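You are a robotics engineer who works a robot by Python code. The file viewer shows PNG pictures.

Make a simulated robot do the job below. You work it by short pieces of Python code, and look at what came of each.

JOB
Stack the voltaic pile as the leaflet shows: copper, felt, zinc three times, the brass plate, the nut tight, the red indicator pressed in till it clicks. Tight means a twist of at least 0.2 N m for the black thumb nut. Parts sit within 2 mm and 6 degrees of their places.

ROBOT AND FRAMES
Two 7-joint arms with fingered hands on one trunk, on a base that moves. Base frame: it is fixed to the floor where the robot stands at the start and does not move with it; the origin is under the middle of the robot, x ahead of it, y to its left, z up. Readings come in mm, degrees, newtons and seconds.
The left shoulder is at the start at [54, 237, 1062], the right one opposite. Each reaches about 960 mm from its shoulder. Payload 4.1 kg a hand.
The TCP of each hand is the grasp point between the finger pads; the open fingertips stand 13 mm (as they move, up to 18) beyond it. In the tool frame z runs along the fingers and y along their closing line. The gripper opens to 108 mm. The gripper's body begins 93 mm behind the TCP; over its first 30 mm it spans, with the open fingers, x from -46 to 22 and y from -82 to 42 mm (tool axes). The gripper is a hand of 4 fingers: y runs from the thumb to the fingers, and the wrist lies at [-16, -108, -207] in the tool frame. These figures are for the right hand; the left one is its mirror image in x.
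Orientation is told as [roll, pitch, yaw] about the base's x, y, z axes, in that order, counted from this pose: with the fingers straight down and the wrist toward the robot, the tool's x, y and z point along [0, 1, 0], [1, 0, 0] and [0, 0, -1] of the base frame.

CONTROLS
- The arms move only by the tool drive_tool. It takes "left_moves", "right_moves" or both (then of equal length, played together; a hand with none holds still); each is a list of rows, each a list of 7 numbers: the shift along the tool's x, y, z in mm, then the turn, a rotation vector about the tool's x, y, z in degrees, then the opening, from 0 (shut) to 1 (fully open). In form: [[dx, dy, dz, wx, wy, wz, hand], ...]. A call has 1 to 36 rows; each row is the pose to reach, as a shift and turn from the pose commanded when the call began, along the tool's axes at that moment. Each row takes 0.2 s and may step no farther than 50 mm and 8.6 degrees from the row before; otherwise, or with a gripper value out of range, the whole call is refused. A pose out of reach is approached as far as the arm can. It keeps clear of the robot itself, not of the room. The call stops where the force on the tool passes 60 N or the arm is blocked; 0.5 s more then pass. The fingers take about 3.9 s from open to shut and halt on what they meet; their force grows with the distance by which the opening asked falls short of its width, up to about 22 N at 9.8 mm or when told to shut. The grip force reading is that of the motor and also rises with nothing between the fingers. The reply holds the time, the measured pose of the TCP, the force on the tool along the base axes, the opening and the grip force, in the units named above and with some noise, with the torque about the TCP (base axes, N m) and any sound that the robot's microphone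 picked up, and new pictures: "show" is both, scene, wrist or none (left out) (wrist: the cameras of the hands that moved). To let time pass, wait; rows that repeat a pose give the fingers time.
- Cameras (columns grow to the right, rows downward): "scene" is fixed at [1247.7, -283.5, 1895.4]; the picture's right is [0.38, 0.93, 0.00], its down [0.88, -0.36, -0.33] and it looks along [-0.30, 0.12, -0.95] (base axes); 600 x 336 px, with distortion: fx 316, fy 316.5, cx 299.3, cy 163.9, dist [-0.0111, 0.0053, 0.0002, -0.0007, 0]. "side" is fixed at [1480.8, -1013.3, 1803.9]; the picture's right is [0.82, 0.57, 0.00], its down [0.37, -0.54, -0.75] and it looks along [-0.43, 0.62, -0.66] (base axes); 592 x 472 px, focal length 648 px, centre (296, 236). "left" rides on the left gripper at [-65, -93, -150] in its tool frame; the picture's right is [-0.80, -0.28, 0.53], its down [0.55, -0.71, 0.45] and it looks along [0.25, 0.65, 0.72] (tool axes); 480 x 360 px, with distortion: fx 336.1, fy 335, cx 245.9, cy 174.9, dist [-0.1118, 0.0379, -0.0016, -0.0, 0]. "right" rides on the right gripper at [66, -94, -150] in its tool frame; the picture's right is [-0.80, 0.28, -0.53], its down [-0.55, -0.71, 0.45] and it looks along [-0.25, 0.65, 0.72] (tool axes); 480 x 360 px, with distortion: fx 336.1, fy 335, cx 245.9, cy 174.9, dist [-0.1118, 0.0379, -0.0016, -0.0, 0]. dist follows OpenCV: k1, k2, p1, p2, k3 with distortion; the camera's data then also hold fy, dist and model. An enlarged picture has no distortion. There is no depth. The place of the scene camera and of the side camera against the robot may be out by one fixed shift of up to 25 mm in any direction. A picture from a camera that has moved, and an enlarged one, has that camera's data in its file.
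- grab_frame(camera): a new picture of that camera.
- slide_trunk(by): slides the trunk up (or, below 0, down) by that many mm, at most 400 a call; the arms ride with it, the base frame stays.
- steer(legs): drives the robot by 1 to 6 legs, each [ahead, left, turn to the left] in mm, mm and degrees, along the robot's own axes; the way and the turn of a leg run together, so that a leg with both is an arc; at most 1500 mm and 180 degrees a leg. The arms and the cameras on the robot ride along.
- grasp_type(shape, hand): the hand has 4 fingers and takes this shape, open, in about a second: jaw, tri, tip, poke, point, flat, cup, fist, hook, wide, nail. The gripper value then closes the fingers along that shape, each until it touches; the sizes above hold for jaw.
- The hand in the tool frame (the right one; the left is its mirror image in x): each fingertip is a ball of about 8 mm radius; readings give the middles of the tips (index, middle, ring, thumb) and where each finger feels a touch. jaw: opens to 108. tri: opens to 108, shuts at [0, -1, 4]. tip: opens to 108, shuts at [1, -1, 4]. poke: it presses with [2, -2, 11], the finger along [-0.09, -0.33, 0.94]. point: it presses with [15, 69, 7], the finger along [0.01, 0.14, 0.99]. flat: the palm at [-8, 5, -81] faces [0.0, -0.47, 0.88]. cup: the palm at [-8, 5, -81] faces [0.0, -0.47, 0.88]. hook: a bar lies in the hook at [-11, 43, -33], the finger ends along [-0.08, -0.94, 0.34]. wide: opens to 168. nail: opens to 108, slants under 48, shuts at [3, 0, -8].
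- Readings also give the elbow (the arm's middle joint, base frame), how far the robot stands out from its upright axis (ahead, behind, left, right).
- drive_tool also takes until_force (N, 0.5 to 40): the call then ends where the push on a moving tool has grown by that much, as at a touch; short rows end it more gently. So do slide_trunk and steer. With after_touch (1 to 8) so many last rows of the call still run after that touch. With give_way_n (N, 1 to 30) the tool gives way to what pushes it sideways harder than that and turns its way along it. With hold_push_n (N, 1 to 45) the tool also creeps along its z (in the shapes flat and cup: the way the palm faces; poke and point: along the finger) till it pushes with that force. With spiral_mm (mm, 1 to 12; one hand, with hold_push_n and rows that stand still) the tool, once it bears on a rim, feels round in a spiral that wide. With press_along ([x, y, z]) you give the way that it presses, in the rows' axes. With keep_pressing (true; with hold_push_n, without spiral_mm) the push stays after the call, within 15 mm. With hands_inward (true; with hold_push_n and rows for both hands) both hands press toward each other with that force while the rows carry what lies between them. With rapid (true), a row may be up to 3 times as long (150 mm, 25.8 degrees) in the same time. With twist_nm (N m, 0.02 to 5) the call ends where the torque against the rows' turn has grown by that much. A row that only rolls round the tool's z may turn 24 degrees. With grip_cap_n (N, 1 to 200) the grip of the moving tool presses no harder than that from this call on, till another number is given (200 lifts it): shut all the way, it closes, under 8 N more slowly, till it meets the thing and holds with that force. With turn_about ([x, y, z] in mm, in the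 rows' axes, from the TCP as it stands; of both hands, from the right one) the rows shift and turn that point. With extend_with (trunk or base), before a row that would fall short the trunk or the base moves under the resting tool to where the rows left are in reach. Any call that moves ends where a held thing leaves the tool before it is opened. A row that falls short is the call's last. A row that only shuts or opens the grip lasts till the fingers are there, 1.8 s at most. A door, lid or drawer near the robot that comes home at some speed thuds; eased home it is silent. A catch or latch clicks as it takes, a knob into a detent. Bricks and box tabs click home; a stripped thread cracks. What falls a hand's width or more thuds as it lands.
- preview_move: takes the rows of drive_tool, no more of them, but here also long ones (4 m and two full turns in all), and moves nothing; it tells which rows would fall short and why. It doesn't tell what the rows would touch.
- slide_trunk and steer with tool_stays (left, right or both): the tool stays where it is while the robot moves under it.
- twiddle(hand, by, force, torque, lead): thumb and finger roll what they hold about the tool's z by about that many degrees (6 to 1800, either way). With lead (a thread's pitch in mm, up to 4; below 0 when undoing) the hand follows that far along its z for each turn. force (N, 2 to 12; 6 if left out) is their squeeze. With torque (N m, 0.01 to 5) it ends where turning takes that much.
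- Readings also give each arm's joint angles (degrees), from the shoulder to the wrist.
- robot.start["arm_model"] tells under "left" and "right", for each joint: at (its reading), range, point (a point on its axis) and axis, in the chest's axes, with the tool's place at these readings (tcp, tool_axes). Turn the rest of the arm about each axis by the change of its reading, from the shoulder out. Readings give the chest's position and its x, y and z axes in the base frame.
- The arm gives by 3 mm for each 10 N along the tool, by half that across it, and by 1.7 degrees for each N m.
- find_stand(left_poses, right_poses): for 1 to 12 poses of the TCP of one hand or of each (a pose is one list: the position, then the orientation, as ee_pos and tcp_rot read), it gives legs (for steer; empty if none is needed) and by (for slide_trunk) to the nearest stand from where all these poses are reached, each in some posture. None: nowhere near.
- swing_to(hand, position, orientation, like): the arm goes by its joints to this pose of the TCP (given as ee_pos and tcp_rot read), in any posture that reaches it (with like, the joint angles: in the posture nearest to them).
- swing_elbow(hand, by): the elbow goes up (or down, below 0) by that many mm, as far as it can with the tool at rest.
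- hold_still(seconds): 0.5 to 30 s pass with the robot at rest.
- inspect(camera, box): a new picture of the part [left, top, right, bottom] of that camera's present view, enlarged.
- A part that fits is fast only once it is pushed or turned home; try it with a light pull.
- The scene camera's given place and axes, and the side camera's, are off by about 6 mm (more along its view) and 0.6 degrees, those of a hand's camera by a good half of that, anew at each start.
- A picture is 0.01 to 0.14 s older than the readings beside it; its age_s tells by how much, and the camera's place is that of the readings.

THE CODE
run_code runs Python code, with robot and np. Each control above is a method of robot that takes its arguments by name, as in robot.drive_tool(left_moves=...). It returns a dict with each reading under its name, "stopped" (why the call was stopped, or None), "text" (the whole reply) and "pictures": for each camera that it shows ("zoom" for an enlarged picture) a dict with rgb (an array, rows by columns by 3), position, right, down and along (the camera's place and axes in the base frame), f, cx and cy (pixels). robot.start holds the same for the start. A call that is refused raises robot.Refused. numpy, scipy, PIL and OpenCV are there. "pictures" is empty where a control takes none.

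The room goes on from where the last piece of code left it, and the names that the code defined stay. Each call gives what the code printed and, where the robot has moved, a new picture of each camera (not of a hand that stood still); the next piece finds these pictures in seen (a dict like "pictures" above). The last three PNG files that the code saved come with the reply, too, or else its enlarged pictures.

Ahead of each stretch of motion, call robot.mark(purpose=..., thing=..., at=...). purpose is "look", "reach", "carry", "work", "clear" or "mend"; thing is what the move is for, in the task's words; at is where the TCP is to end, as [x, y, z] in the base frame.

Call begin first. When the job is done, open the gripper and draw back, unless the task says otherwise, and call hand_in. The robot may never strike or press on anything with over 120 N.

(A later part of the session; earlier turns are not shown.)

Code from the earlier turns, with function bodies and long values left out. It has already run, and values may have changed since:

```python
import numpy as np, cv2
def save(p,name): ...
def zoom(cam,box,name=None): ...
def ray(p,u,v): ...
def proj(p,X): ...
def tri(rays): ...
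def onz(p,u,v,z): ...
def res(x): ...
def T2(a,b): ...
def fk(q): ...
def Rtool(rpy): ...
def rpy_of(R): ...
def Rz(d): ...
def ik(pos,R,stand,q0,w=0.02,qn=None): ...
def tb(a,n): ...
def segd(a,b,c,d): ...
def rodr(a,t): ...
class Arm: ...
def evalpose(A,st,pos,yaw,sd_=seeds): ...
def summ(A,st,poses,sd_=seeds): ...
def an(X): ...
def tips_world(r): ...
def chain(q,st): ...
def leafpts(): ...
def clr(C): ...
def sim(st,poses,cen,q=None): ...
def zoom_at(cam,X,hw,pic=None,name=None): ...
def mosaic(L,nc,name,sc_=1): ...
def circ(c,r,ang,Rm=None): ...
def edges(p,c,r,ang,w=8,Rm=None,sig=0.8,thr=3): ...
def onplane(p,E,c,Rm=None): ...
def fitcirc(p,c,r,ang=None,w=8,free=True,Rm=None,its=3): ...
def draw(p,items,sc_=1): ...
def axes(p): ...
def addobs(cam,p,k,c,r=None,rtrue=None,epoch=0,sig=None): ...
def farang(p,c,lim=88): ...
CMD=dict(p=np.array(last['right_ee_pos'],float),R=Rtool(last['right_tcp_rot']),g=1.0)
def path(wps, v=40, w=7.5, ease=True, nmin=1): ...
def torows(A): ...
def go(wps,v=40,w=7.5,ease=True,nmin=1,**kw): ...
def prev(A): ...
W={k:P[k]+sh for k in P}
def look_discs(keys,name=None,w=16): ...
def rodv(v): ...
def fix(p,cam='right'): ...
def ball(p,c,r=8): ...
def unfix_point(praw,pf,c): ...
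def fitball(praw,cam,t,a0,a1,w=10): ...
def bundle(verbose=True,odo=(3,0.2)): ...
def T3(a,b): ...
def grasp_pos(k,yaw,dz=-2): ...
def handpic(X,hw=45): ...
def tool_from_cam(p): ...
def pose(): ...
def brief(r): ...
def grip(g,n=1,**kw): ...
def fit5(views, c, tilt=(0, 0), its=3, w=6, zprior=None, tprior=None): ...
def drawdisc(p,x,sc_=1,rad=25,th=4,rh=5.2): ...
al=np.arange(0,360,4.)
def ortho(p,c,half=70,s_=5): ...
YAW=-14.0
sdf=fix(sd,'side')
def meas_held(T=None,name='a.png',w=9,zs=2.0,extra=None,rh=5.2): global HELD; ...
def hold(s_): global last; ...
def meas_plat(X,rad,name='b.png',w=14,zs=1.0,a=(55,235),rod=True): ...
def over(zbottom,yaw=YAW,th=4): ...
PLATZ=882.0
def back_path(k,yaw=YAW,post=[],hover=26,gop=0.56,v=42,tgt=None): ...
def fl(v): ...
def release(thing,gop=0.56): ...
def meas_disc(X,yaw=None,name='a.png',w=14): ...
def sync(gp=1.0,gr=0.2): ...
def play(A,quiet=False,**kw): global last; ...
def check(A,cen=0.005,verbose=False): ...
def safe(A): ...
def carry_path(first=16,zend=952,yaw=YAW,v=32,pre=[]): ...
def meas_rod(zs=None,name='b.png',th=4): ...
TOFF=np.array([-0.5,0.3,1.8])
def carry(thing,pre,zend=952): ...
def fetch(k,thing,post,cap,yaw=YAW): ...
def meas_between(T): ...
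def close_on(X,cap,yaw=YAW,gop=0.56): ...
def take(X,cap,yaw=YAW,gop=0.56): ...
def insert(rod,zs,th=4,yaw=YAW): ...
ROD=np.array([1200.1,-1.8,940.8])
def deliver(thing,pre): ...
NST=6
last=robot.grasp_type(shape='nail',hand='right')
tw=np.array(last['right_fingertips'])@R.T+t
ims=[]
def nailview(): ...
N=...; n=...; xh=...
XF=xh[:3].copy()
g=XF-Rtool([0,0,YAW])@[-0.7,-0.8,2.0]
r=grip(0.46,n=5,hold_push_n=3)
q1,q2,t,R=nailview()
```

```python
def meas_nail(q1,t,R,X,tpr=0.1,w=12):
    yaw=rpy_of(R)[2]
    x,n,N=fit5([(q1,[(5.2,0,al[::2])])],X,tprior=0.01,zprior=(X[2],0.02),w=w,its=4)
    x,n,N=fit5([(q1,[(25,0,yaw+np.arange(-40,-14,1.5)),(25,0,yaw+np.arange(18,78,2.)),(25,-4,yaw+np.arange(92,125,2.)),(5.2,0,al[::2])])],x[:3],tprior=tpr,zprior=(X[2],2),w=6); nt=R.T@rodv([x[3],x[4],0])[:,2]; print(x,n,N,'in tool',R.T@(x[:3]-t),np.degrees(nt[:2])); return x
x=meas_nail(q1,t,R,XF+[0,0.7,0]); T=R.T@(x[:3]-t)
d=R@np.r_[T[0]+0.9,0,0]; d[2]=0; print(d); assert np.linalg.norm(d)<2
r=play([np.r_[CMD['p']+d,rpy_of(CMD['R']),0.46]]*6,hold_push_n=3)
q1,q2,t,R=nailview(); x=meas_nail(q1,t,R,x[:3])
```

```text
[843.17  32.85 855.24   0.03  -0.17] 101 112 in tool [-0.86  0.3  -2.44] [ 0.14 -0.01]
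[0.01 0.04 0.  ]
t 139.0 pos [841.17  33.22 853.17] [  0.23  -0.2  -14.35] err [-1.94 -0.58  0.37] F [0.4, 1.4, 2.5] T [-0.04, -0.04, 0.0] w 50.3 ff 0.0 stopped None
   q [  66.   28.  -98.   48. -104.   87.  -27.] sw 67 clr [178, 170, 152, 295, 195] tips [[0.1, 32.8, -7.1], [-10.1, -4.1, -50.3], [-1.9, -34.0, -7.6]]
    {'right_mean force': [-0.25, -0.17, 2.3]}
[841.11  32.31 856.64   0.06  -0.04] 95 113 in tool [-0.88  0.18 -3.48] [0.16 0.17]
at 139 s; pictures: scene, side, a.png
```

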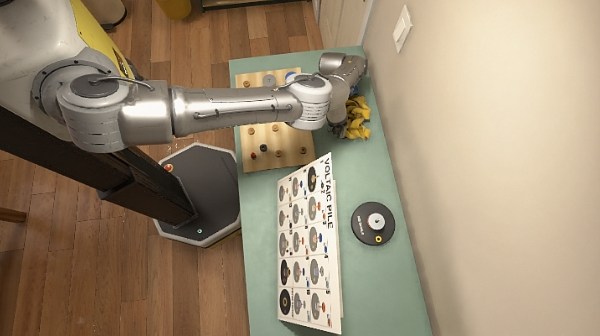

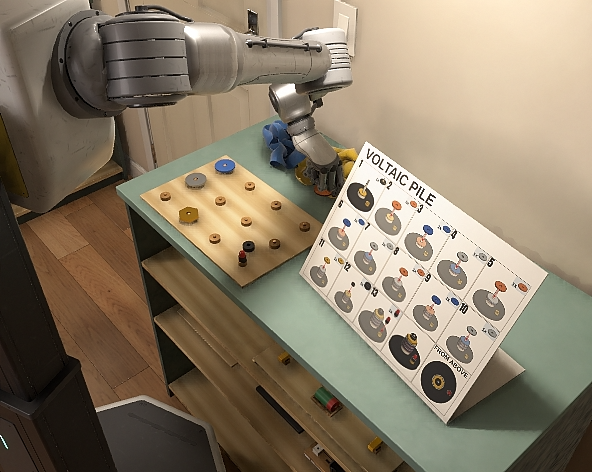

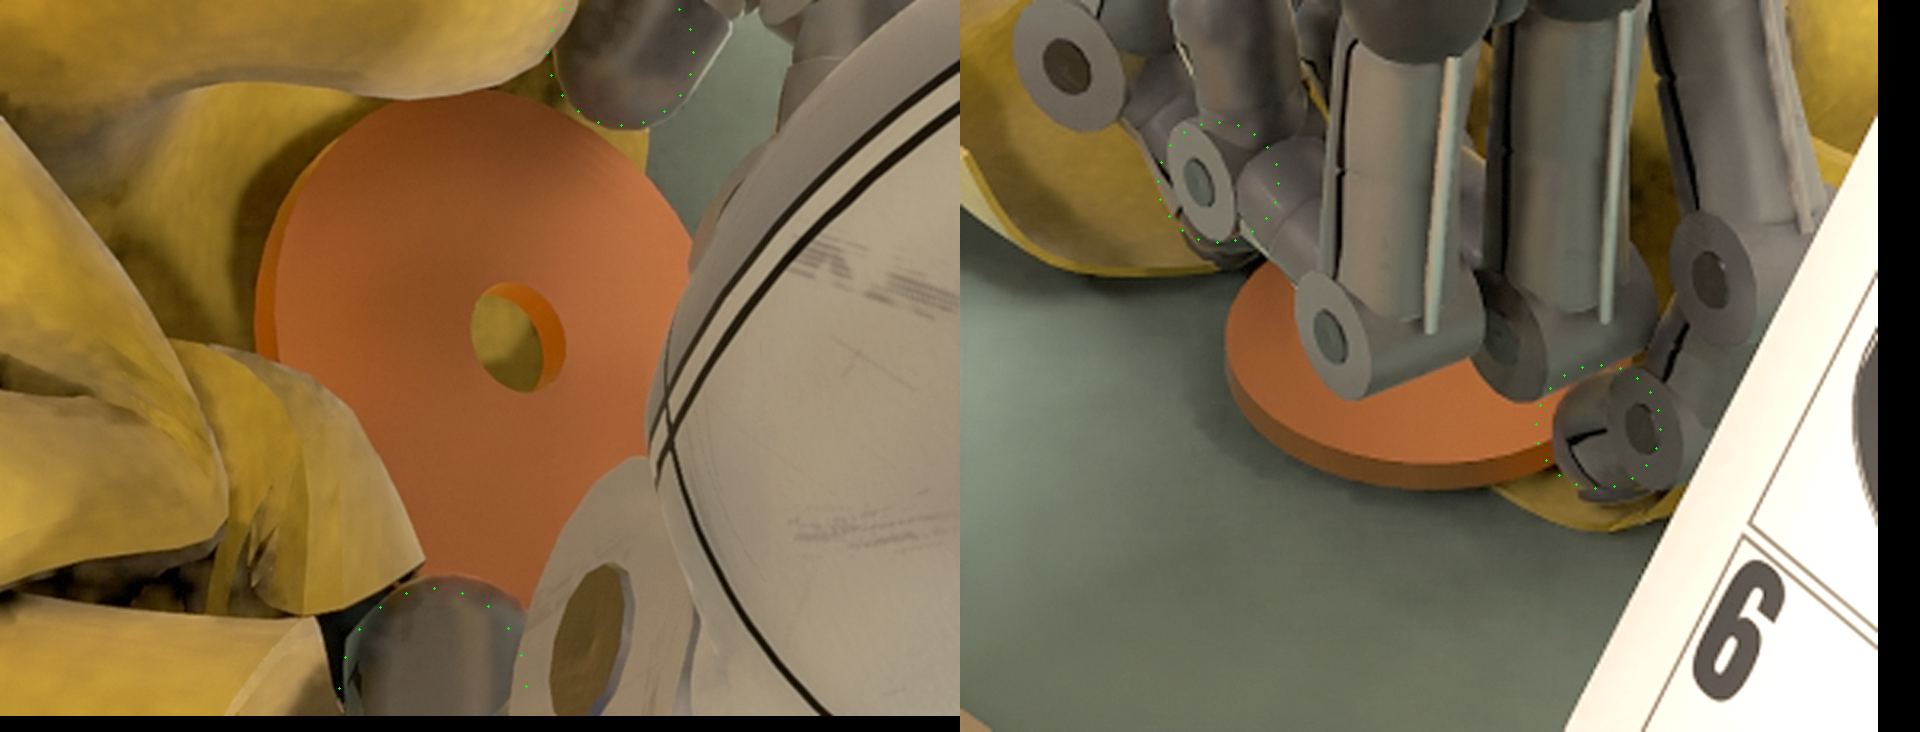

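```python
r=grip(0.0,n=2,grip_cap_n=5,hold_push_n=3)
q1,q2,t,R=nailview(); x=meas_nail(q1,t,R,t+R@[-0.9,0,-3.5],tpr=3)
```

```text
t 140.6 pos [840.62  33.06 852.88] [  0.22  -0.2  -14.38] err [-0.55 -0.16 -0.29] F [0.0, 0.5, 3.7] T [0.0, -0.08, 0.02] w 40.9 ff 4.4 stopped None
   q [  66.   28.  -98.   47. -104.   87.  -27.] sw 67 clr [177, 169, 151, 294, 195] tips [[1.2, 26.2, -8.5], [-10.5, -4.3, -58.1], [-0.9, -30.3, -8.8]]
    {'right_mean force': [0.62, -0.16, 3.96], 'right_touch': [[1.4, 24.0, -1.6], None, None, [-2.9, -24.9, -2.5]]}
[839.71  33.16 856.3    0.62  -0.22] 107 111 in tool [-0.12 -0.9  -3.43] [-0.44  0.14]
at 141 s; pictures: scene, right, side, a.png
```

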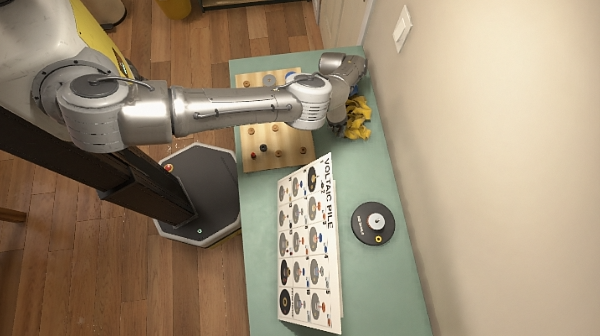

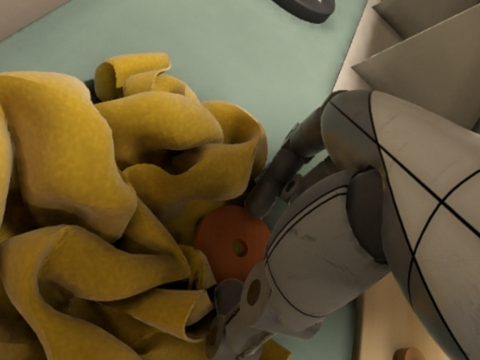

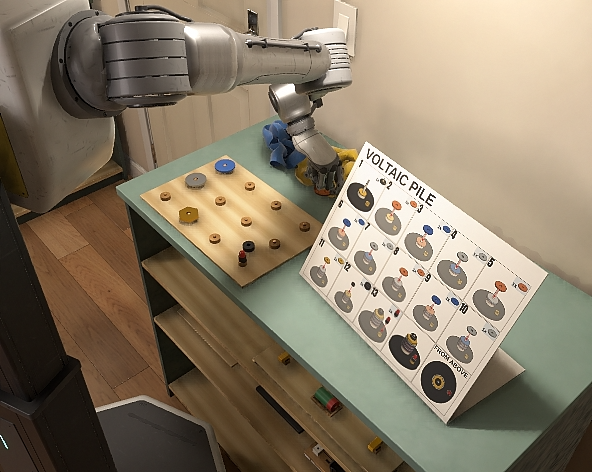

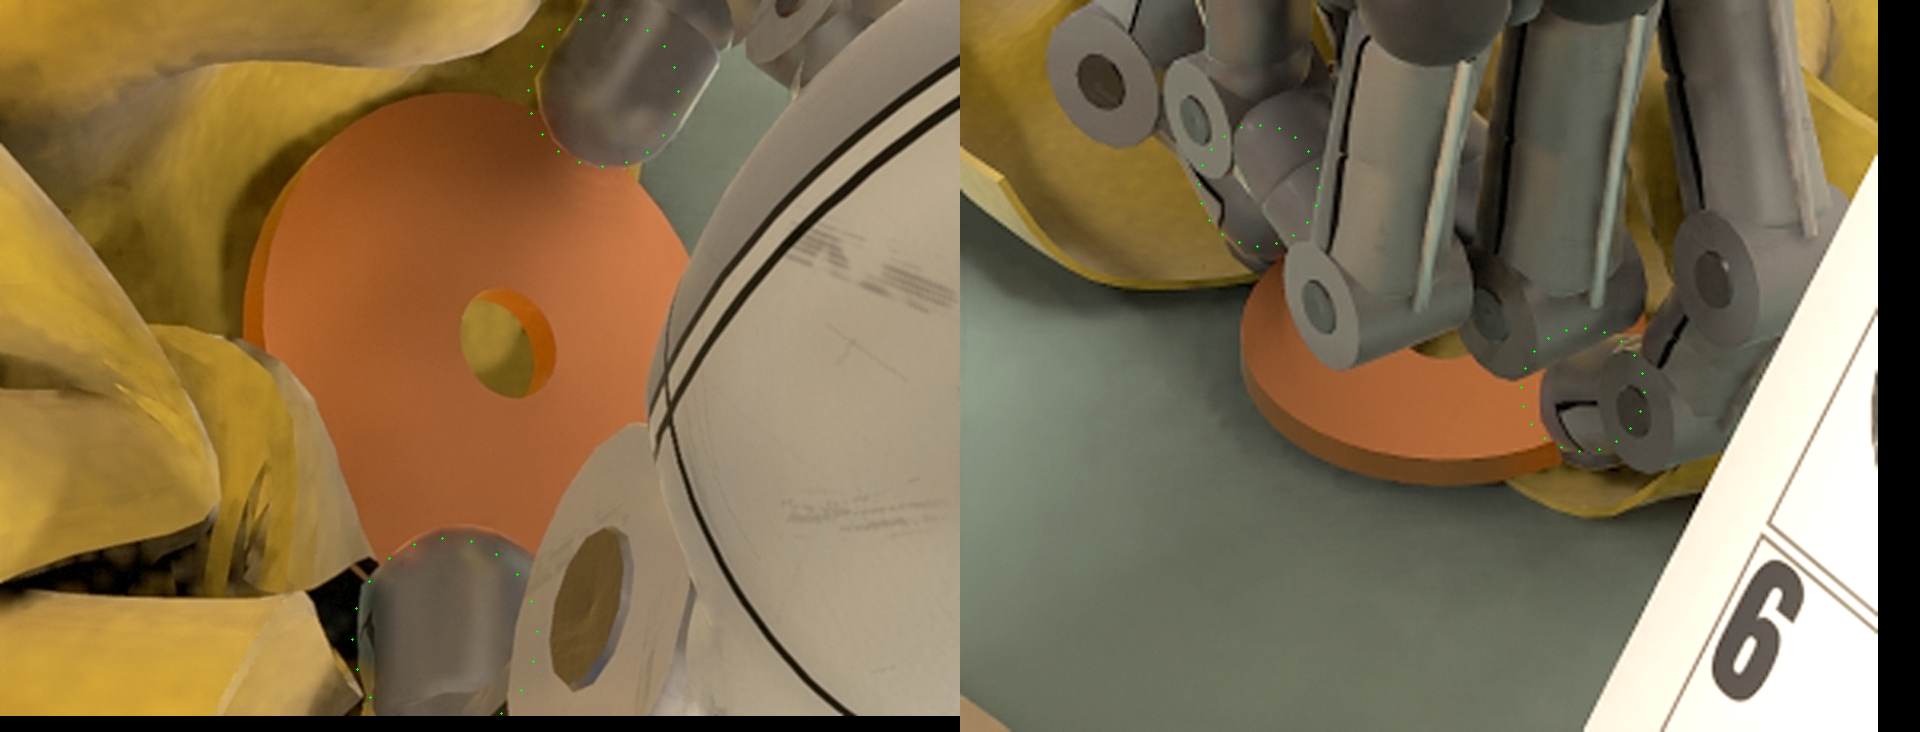

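```python
r=go([(CMD['p']+[0,0,9],None,0.0)],v=5,ease=False)
q1,q2,t,R=nailview(); x=meas_nail(q1,t,R,t+R@[-0.1,-0.9,-3.5],tpr=5)
```

```text
t 141.5 pos [842.32  33.35 858.44] [  0.16  -0.07 -14.39] err [ 1.7   0.29 -3.44] F [0.6, 0.2, -0.6] T [0.02, -0.02, -0.04] w 39.9 ff 4.9 stopped None
   q [  67.   29.  -98.   49. -104.   87.  -27.] sw 67 clr [180, 173, 154, 294, 194] tips [[1.2, 26.2, -8.5], [-10.0, -3.4, -61.8], [-1.3, -29.5, -8.2]]
    {'right_touch': [[1.2, 23.7, -0.4], None, None, [-2.5, -24.4, -1.1]]}
[841.93  34.16 861.53   0.     1.69] 111 113 in tool [ 0.69 -0.57 -3.09] [0.57 1.71]
at 142 s; pictures: scene, right, side, a.png
```

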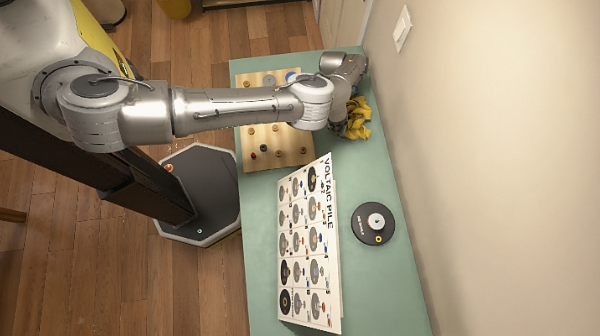

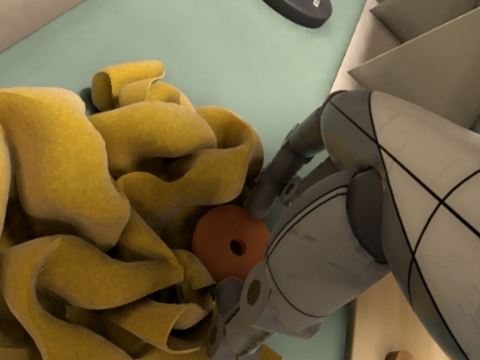

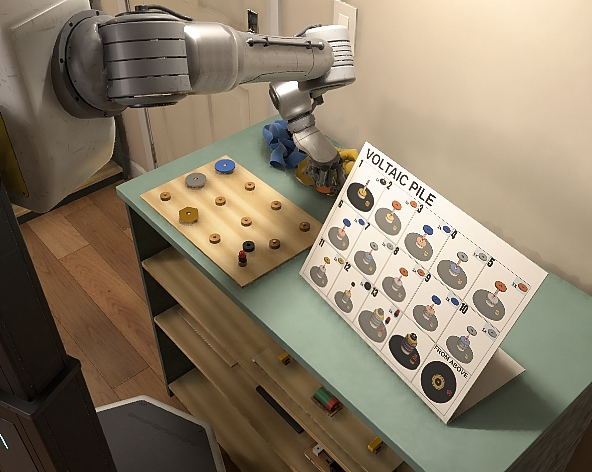

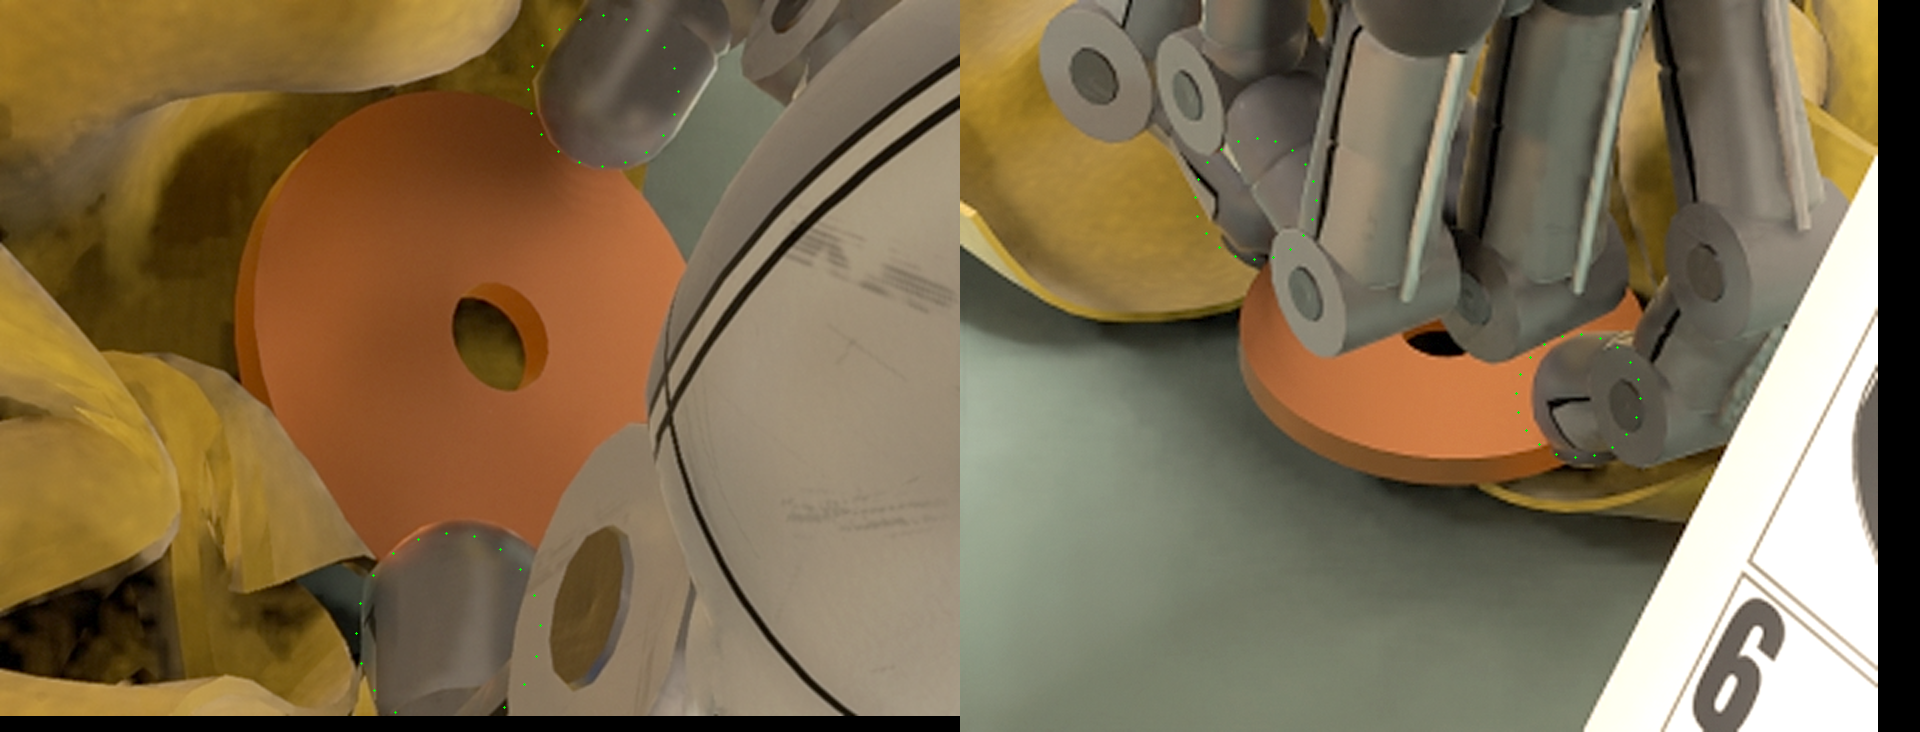

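```python
robot.mark(purpose='carry',thing='copper disc',at=[1200,-2,907])
p0=CMD['p'].copy()
A=path([(p0+[2,-6,12],None,None),([895,2,895],-12,None)],v=12); safe(A)
r=play(A)
q1,q2,t,R=nailview(); x=meas_nail(q1,t,R,t+R@[0.7,-0.6,-3.1],tpr=5); HELD=R.T@(x[:3]-t)
```

```text
rows 9 hand-leaf 61 arm-axis-leaf 136 wall 88 end sw 64 e 0.3
t 144.1 pos [894.95   1.97 896.78] [ -0.28  -0.22 -11.86] err [-0.05 -0.03  1.78] F [0.0, -0.5, -1.0] T [0.01, 0.01, 0.01] w 39.9 ff 5.2 stopped None
   q [  69.   41. -100.   68. -105.   88.  -22.] sw 64 clr [204, 204, 148, 239, 135] tips [[1.2, 26.2, -8.5], [-10.0, -3.4, -61.8], [-1.3, -29.5, -8.2]]
    {'right_touch': [[1.5, 23.6, -0.5], None, None, [-3.0, -25.3, -1.1]]}
[894.78   2.55 899.37  -0.45   1.62] 111 112 in tool [ 0.52 -0.28 -2.59] [0.5  1.72]
at 144 s; pictures: scene, right, side, a.png
```

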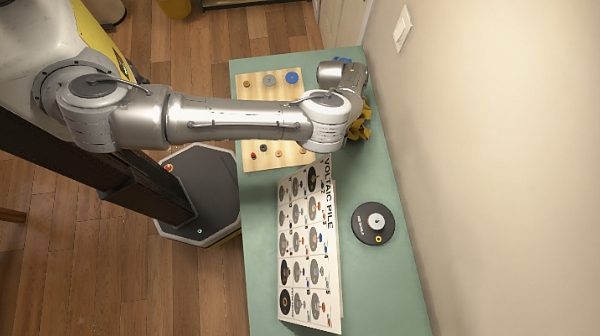

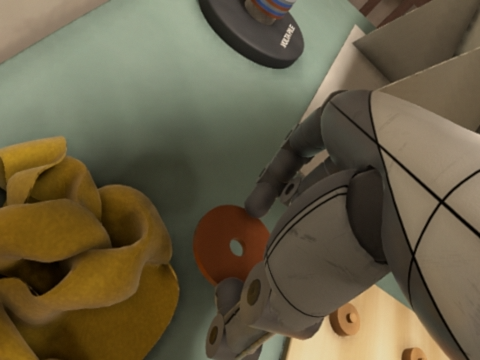

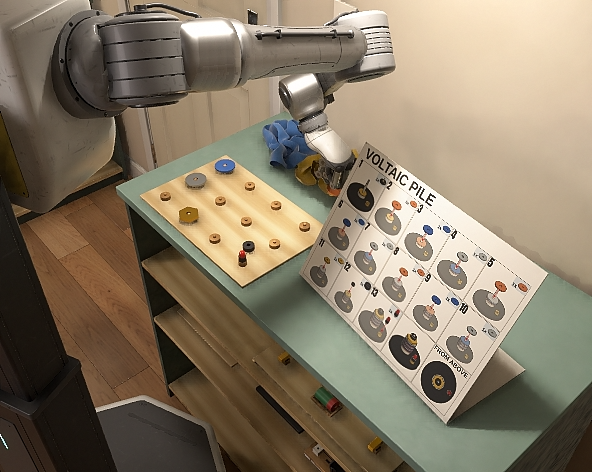

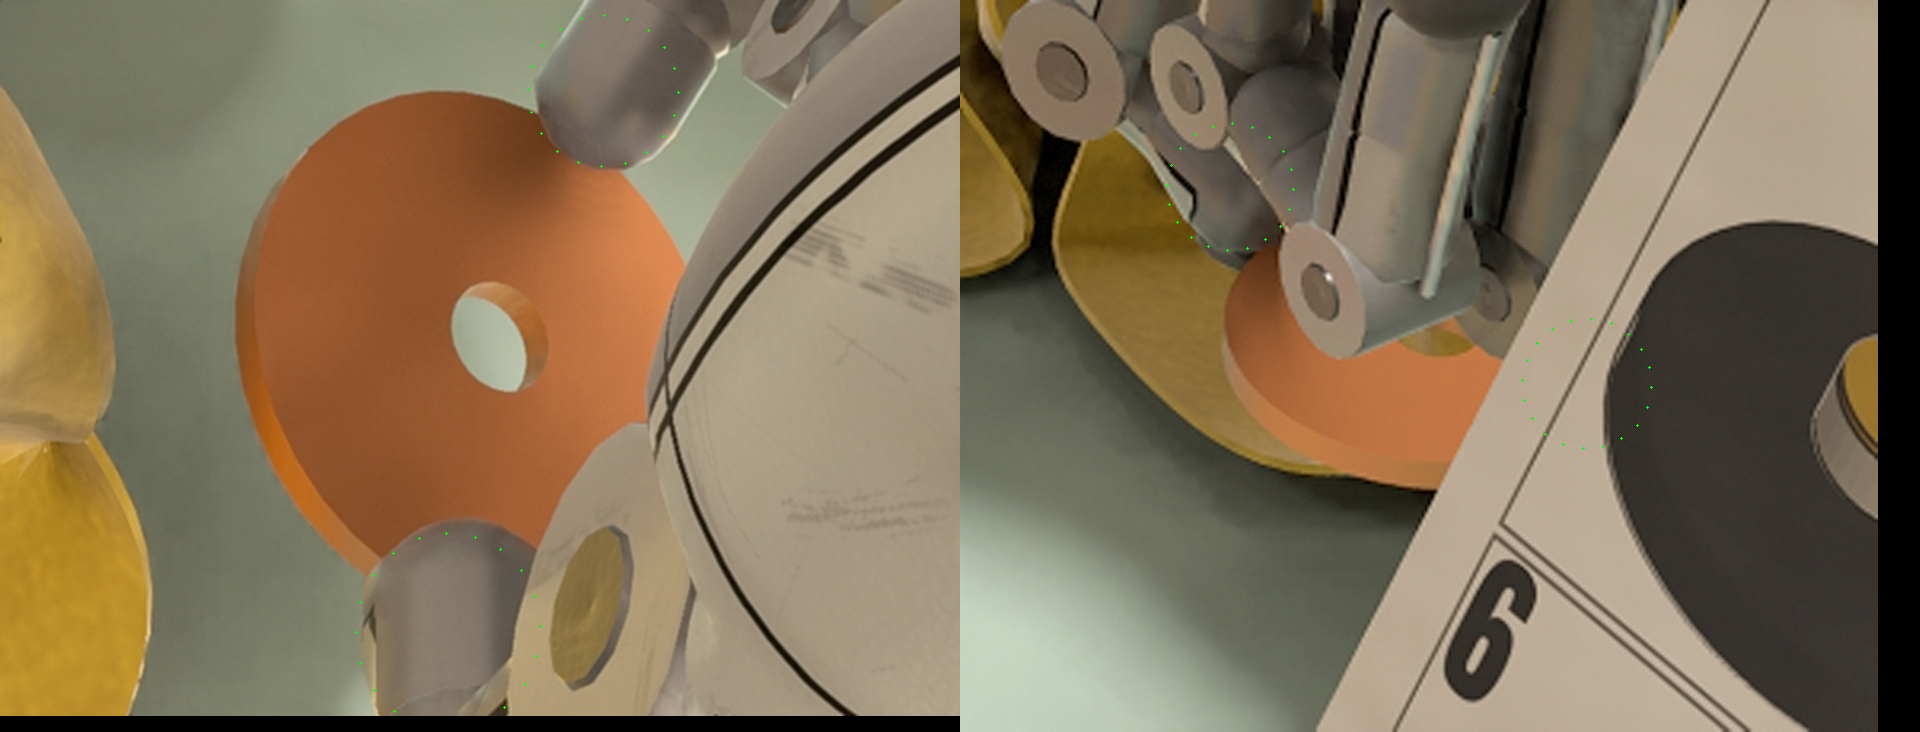

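```python
e=over(ROD[2]+5.5)
A=path([([1020,38,935],-10,None),([e[0]-70,e[1]+17,e[2]+10],YAW,None),([e[0]-20,e[1]+5,e[2]+7],YAW,None),(e,YAW,None)],v=26); safe(A)
r=play(A); assert not r['stopped']
t,R=pose(); q1=fix(handpic(t+R@[0,0,2],80)); x=meas_nail(q1,t,R,t+R@HELD,tpr=5); HELD=R.T@(x[:3]-t); save(drawdisc(q1,x,1.5),'a.png')
a_,b_,qa,nb=meas_rod()
```

```text
rows 15 hand-leaf 30 arm-axis-leaf 98 wall 33 end sw 50 e 0.3
t 147.7 pos [1201.49   -2.79  945.49] [ -0.39  -0.08 -13.74] err [ 1.24 -0.42 -2.22] F [1.0, 0.4, -0.3] T [0.0, 0.02, 0.0] w 39.9 ff 4.6 stopped None
   q [  64.   71. -101.   68. -106.   73.  -47.] sw 51 clr [276, 276, 169, 130, 127] tips [[1.2, 26.2, -8.5], [-10.0, -3.4, -61.8], [-1.3, -29.5, -8.2]]
    {'right_touch': [[1.1, 24.0, -0.4], None, None, [-3.1, -24.9, -1.3]]}
[1201.25   -2.08  948.3    -0.54    2.09] 110 110 in tool [ 0.61 -0.4  -2.82] [0.63 1.98]
 rod by socket [1200.22   -2.71] 43 45  by tip [1200.07   -2.98] 40 40  held hole [1201.25   -2.08] map [1200.1   -1.8]
at 148 s; pictures: scene, right, side, a.png, b.png
```

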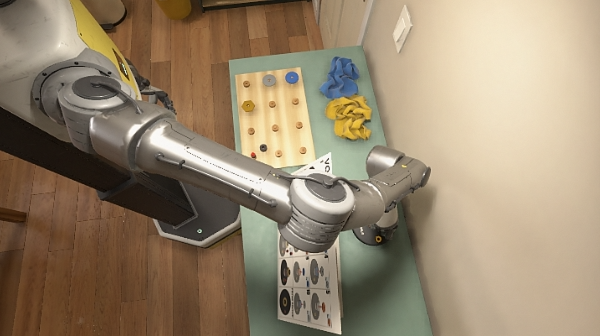

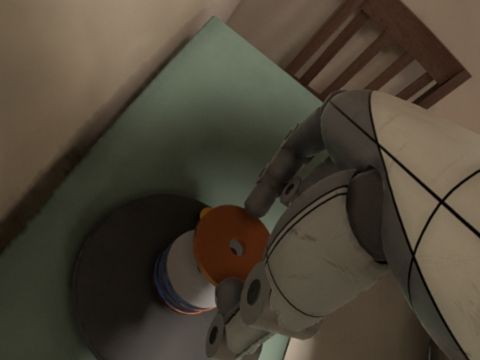

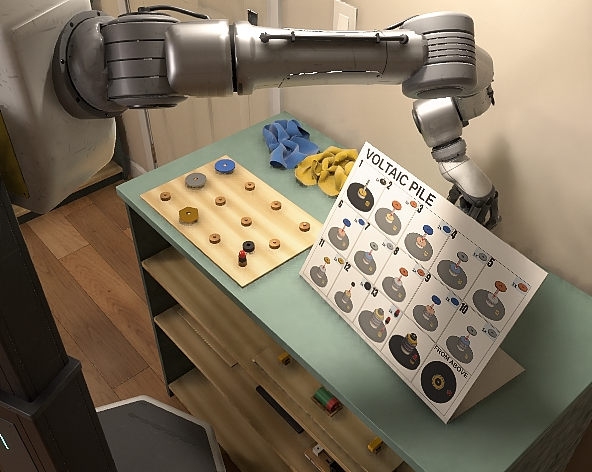

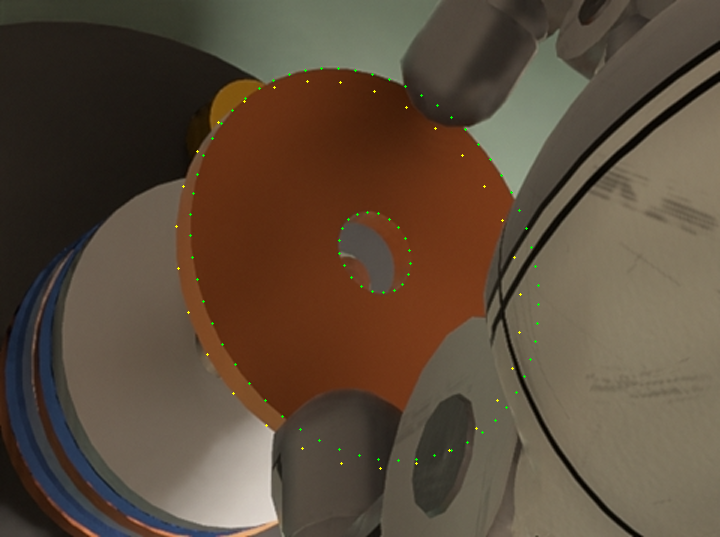

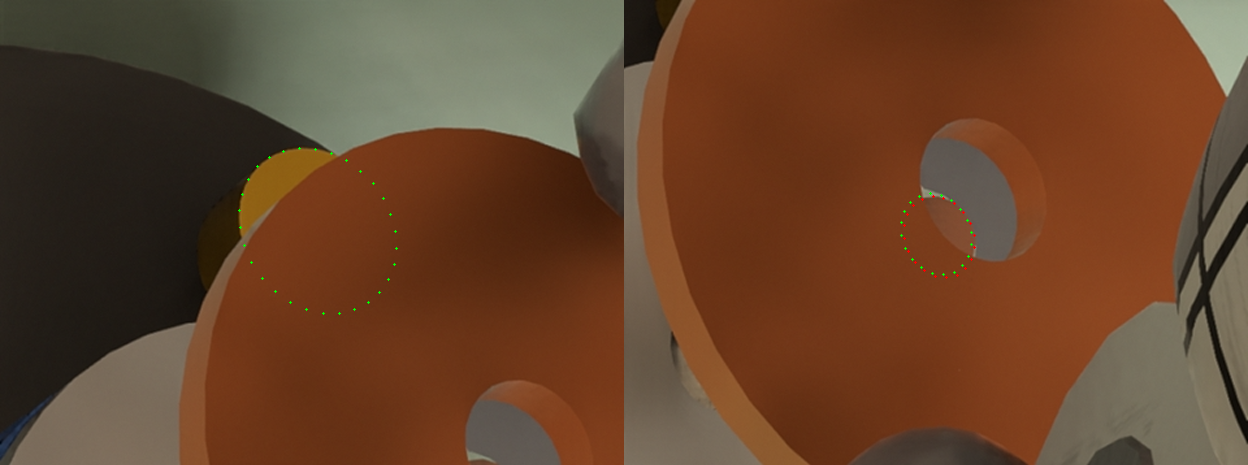

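```python
d=np.r_[(a_+b_)/2-ROD[:2],0]; zs=PLATZ+4*NST
r=go([(over(ROD[2]+2)+d,YAW,None),(over(ROD[2]-3)+d+[0,0.1,0],YAW,None),(over(zs+1.5)+d+[0,0.2,0],YAW,None)],v=6)
t,R=pose(); q1=fix(handpic(t+R@[0,0,2],80)); x=meas_nail(q1,t,R,t+R@HELD,tpr=5,w=5); save(drawdisc(q1,x,1.8),'a.png')
```

```text
t 149.6 pos [1200.22   -2.07  908.37] [ -0.04  -0.02 -13.76] err [-0.16  1.27 -0.31] F [0.4, -0.1, -0.3] T [0.02, 0.0, 0.0] w 39.5 ff 5.0 stopped None
   q [  61.   68. -101.   64. -107.   70.  -46.] sw 49 clr [251, 251, 146, 122, 122] tips [[1.2, 26.3, -7.1], [-10.0, -3.4, -61.8], [-1.3, -29.5, -8.2]]
    {'right_touch': [[1.2, 23.4, -0.6], None, None, [-3.2, -25.5, -0.6]]}
[1200.04   -0.98  910.81   -1.32    2.6 ] 90 103 in tool [ 1.01 -0.43 -2.44] [1.86 2.23]
at 150 s; pictures: scene, right, side, a.png
```

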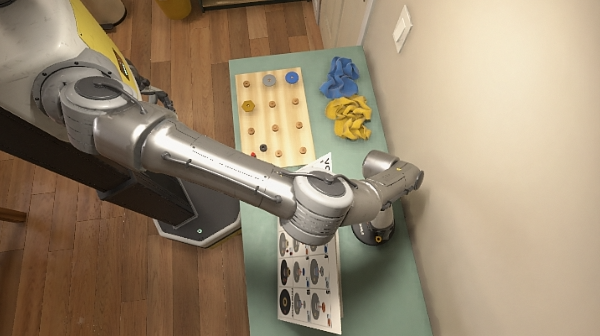

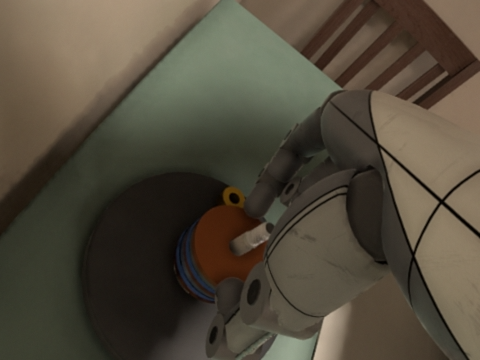

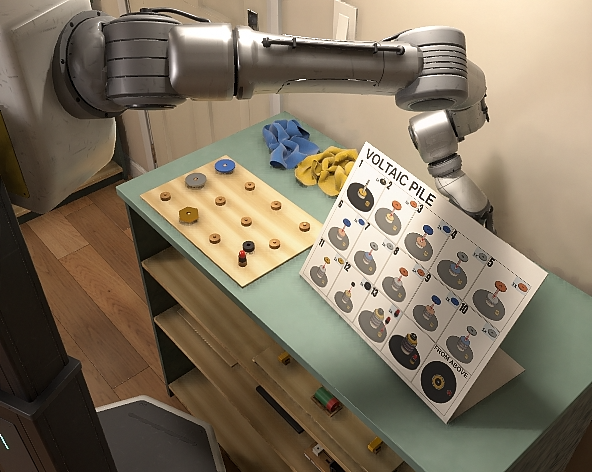

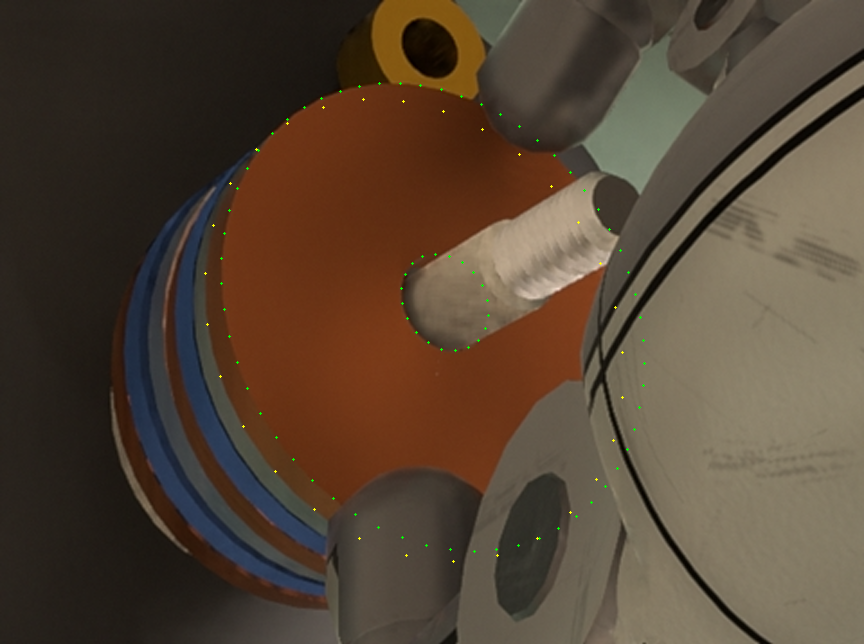

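```python
robot.mark(purpose='clear',thing='copper disc',at=[1200,-2,964])
r=grip(0.49); NST=7
p0=CMD['p'].copy()
r=go([([p0[0],p0[1],964],YAW,0.7)],v=22,quiet=True)
last=robot.grasp_type(shape='tri',hand='right'); sync(); CMD['g']=1.0
g=W['fe1']-Rtool([0,0,YAW])@TOFF
A=path([([1160,9,968],YAW,0.85),([1020,38,958],-10,0.6),([912,8,940],-10,0.56),([670,-30,922],YAW,0.56),(g+[0,0,26],YAW,0.56)],v=42); safe(A)
robot.mark(purpose='reach',thing='felt disc',at=fl(g))
r=play(A)
X,qf=meas_disc(W['fe1'],name='b.png')
assert qf>0.85 and np.linalg.norm(X-W['fe1'])<2.8
x1,pf=take(X,2.5)
zoom('scene',[352,208,396,240],'c.png');
```

```text
t 150.8 pos [1200.48   -2.7   908.66] [  0.01  -0.05 -13.79] err [ 0.26 -0.63  0.29] F [-0.4, -0.4, 0.7] T [-0.01, 0.03, 0.03] w 51.7 ff 0.0 stopped None
   q [  61.   68. -101.   64. -107.   70.  -46.] sw 49 clr [251, 251, 146, 121, 121] tips [[0.6, 33.8, -5.9], [-11.0, -4.1, -52.9], [-1.7, -35.5, -7.6]]
    {'right_mean force': [0.07, -0.16, 0.06]}
rows 17 hand-leaf 29 arm-axis-leaf 100 wall 32 end sw 79 e 0.3
t 157.4 pos [605.51 -40.96 899.79] [  0.04   0.28 -13.9 ] err [0.76 1.93 0.23] F [-0.7, -0.1, 0.1] T [-0.04, 0.03, 0.01] w 60.9 ff 0.1 stopped None
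   q [ 73.   5. -95.  40. -99.  98. -15.] sw 78 clr [293, 274, 274, 490, 394] tips [[9.0, 37.5, 5.0], [-9.7, 38.5, 3.9], [-4.5, -37.9, 3.3]]
disc [604.89 -41.76 869.71] 170/171 vs map [-0.03  1.68 -2.05] top in tool [-0.95 -0.26 30.08]
t 158.6 pos [604.31 -42.28 873.  ] [  0.05   0.27 -13.92] err [-0.42 -1.08  1.49] F [-0.1, 0.3, -0.3] T [0.0, 0.0, 0.03] w 60.9 ff 0.0 stopped None
   q [  71.    2.  -96.   33. -100.   96.  -18.] sw 78 clr [299, 278, 278, 488, 395] tips [[9.0, 37.5, 5.0], [-9.7, 38.5, 3.9], [-4.5, -37.9, 3.3]]
between fingers [-1.13  0.34  2.31] 231 231
t 159.9 pos [604.35 -42.28 873.12] [  0.08   0.3  -13.92] err [0.04 0.   0.11] F [1.4, -0.6, 0.6] T [-0.06, 0.03, -0.01] w 42.9 ff 2.3 stopped None
   q [  71.    2.  -96.   34. -100.   96.  -18.] sw 78 clr [299, 278, 278, 488, 395] tips [[9.7, 27.8, 4.3], [-9.8, 29.3, 3.8], [-3.0, -32.7, 2.6]]
    {'right_mean force': [0.25, -0.23, 0.13], 'right_touch': [[7.7, 21.6, 4.7], [-7.7, 21.6, 5.4], None, [-1.3, -24.9, 2.5]]}
held [603.89 -42.68 871.1    0.34  -0.09] 236/236 top in tool [-0.5  -0.34  2.02] (at z=1.8: [-0.41 -0.46] ) tilt [-0.27 -0.31]
at 160 s; pictures: scene, right, side, b.png, a.png, c.png
```

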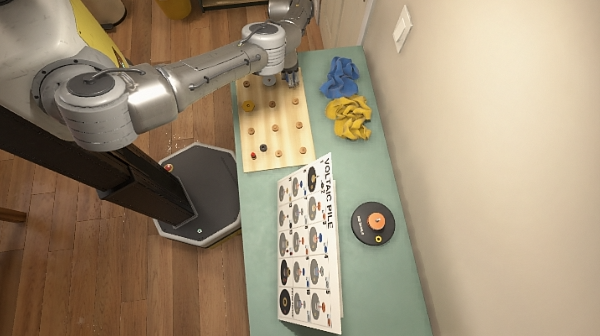

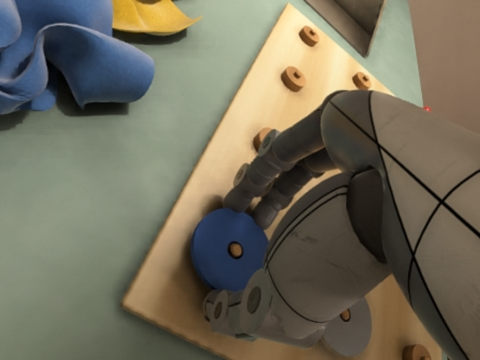

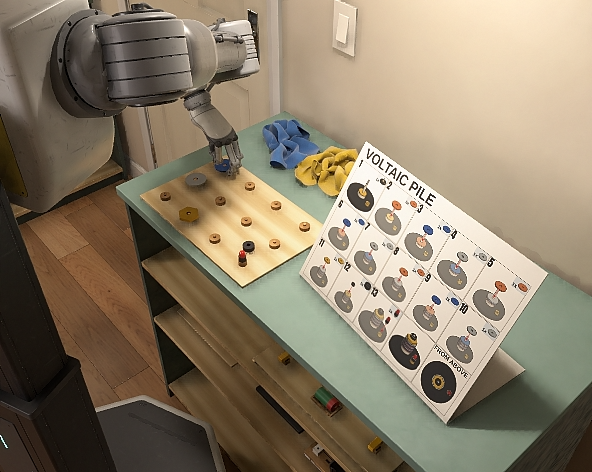

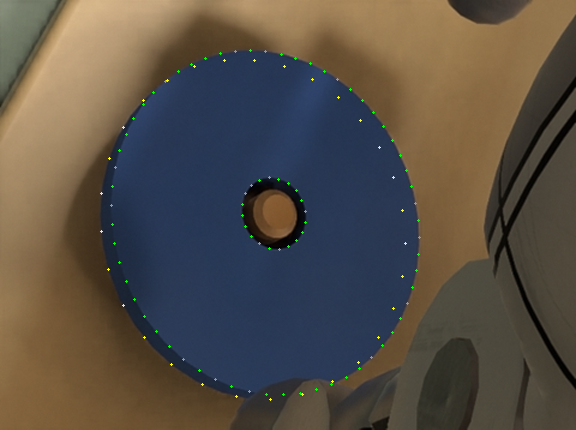

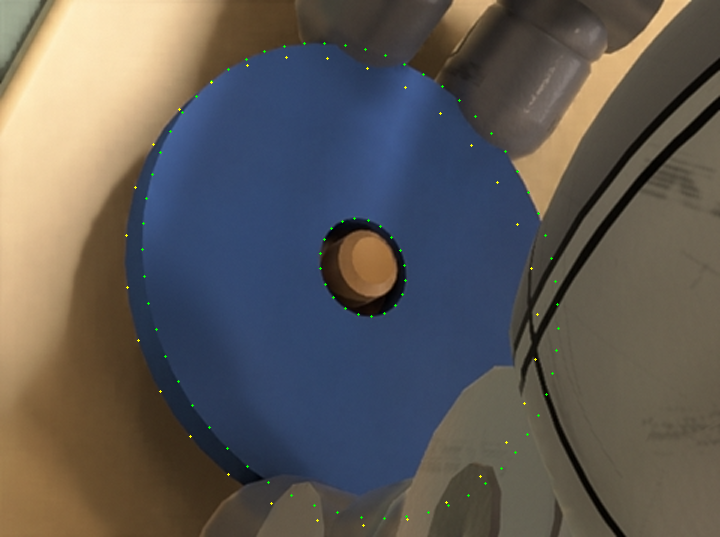

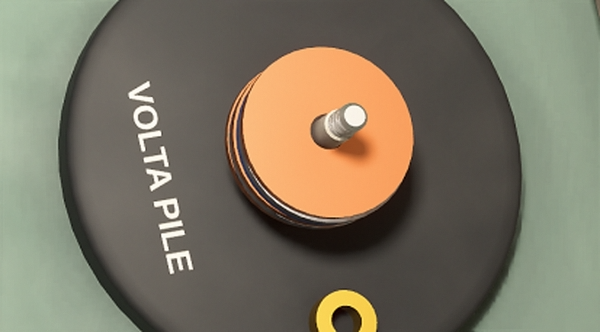

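```python
ROD=np.array([1200.2,-2.1,940.8])
x1=deliver('felt disc',[([670,-33,914],-14,None)])
```

```text
rows 22 hand-leaf 28 arm-axis-leaf 100 wall 32 end sw 50 e 0.1
t 165.5 pos [1201.25   -4.31  952.87] [ -0.09  -0.22 -14.19] err [ 0.6  -2.61  0.87] F [0.0, 0.4, 0.0] T [-0.02, -0.02, 0.0] w 42.5 ff 2.3 stopped None
   q [  65.   72. -102.   70. -106.   74.  -46.] sw 51 clr [283, 283, 173, 130, 125] tips [[9.6, 27.5, 4.6], [-10.4, 28.0, 3.8], [-3.0, -32.7, 2.6]]
    {'right_touch': [[8.3, 21.7, 3.5], [-8.1, 22.3, 3.9], None, [-0.8, -24.5, 4.7]]}
held [1200.37   -4.37  950.87   -0.03   -2.34] 215/225 top in tool [-0.27 -0.85  2.  ] (at z=1.8: [-0.19 -0.96] ) tilt [-0.63 -2.06]
 rod by socket [1201.4   -2.2] 51 51  by tip [1201.4   -2.2] 0 0  held hole [1200.37   -4.37] map [1200.2   -2.1]
t 167.2 pos [1201.57   -0.02  916.13] [ -0.12  -0.12 -14.19] err [-0.72  1.97 -0.27] F [-0.4, -0.7, 1.3] T [0.0, 0.04, 0.0] w 42.5 ff 3.0 stopped None
   q [  61.   68. -101.   64. -106.   71.  -46.] sw 50 clr [255, 255, 152, 126, 126] tips [[9.6, 27.5, 4.6], [-10.4, 28.0, 3.8], [-3.0, -32.7, 2.6]]
    {'right_touch': [[7.3, 22.5, 5.2], [-8.0, 21.8, 4.4], None, [-2.0, -25.2, 4.5]]}
held [1200.4     0.01  915.08   -0.03   -0.75] 196/215 top in tool [-0.26 -1.15  1.05] (at z=1.8: [-0.57 -0.72] ) tilt [-0.28 -0.62]
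bottom above stack 1.1
at 167 s; pictures: scene, right, side, b.png, a.png
```

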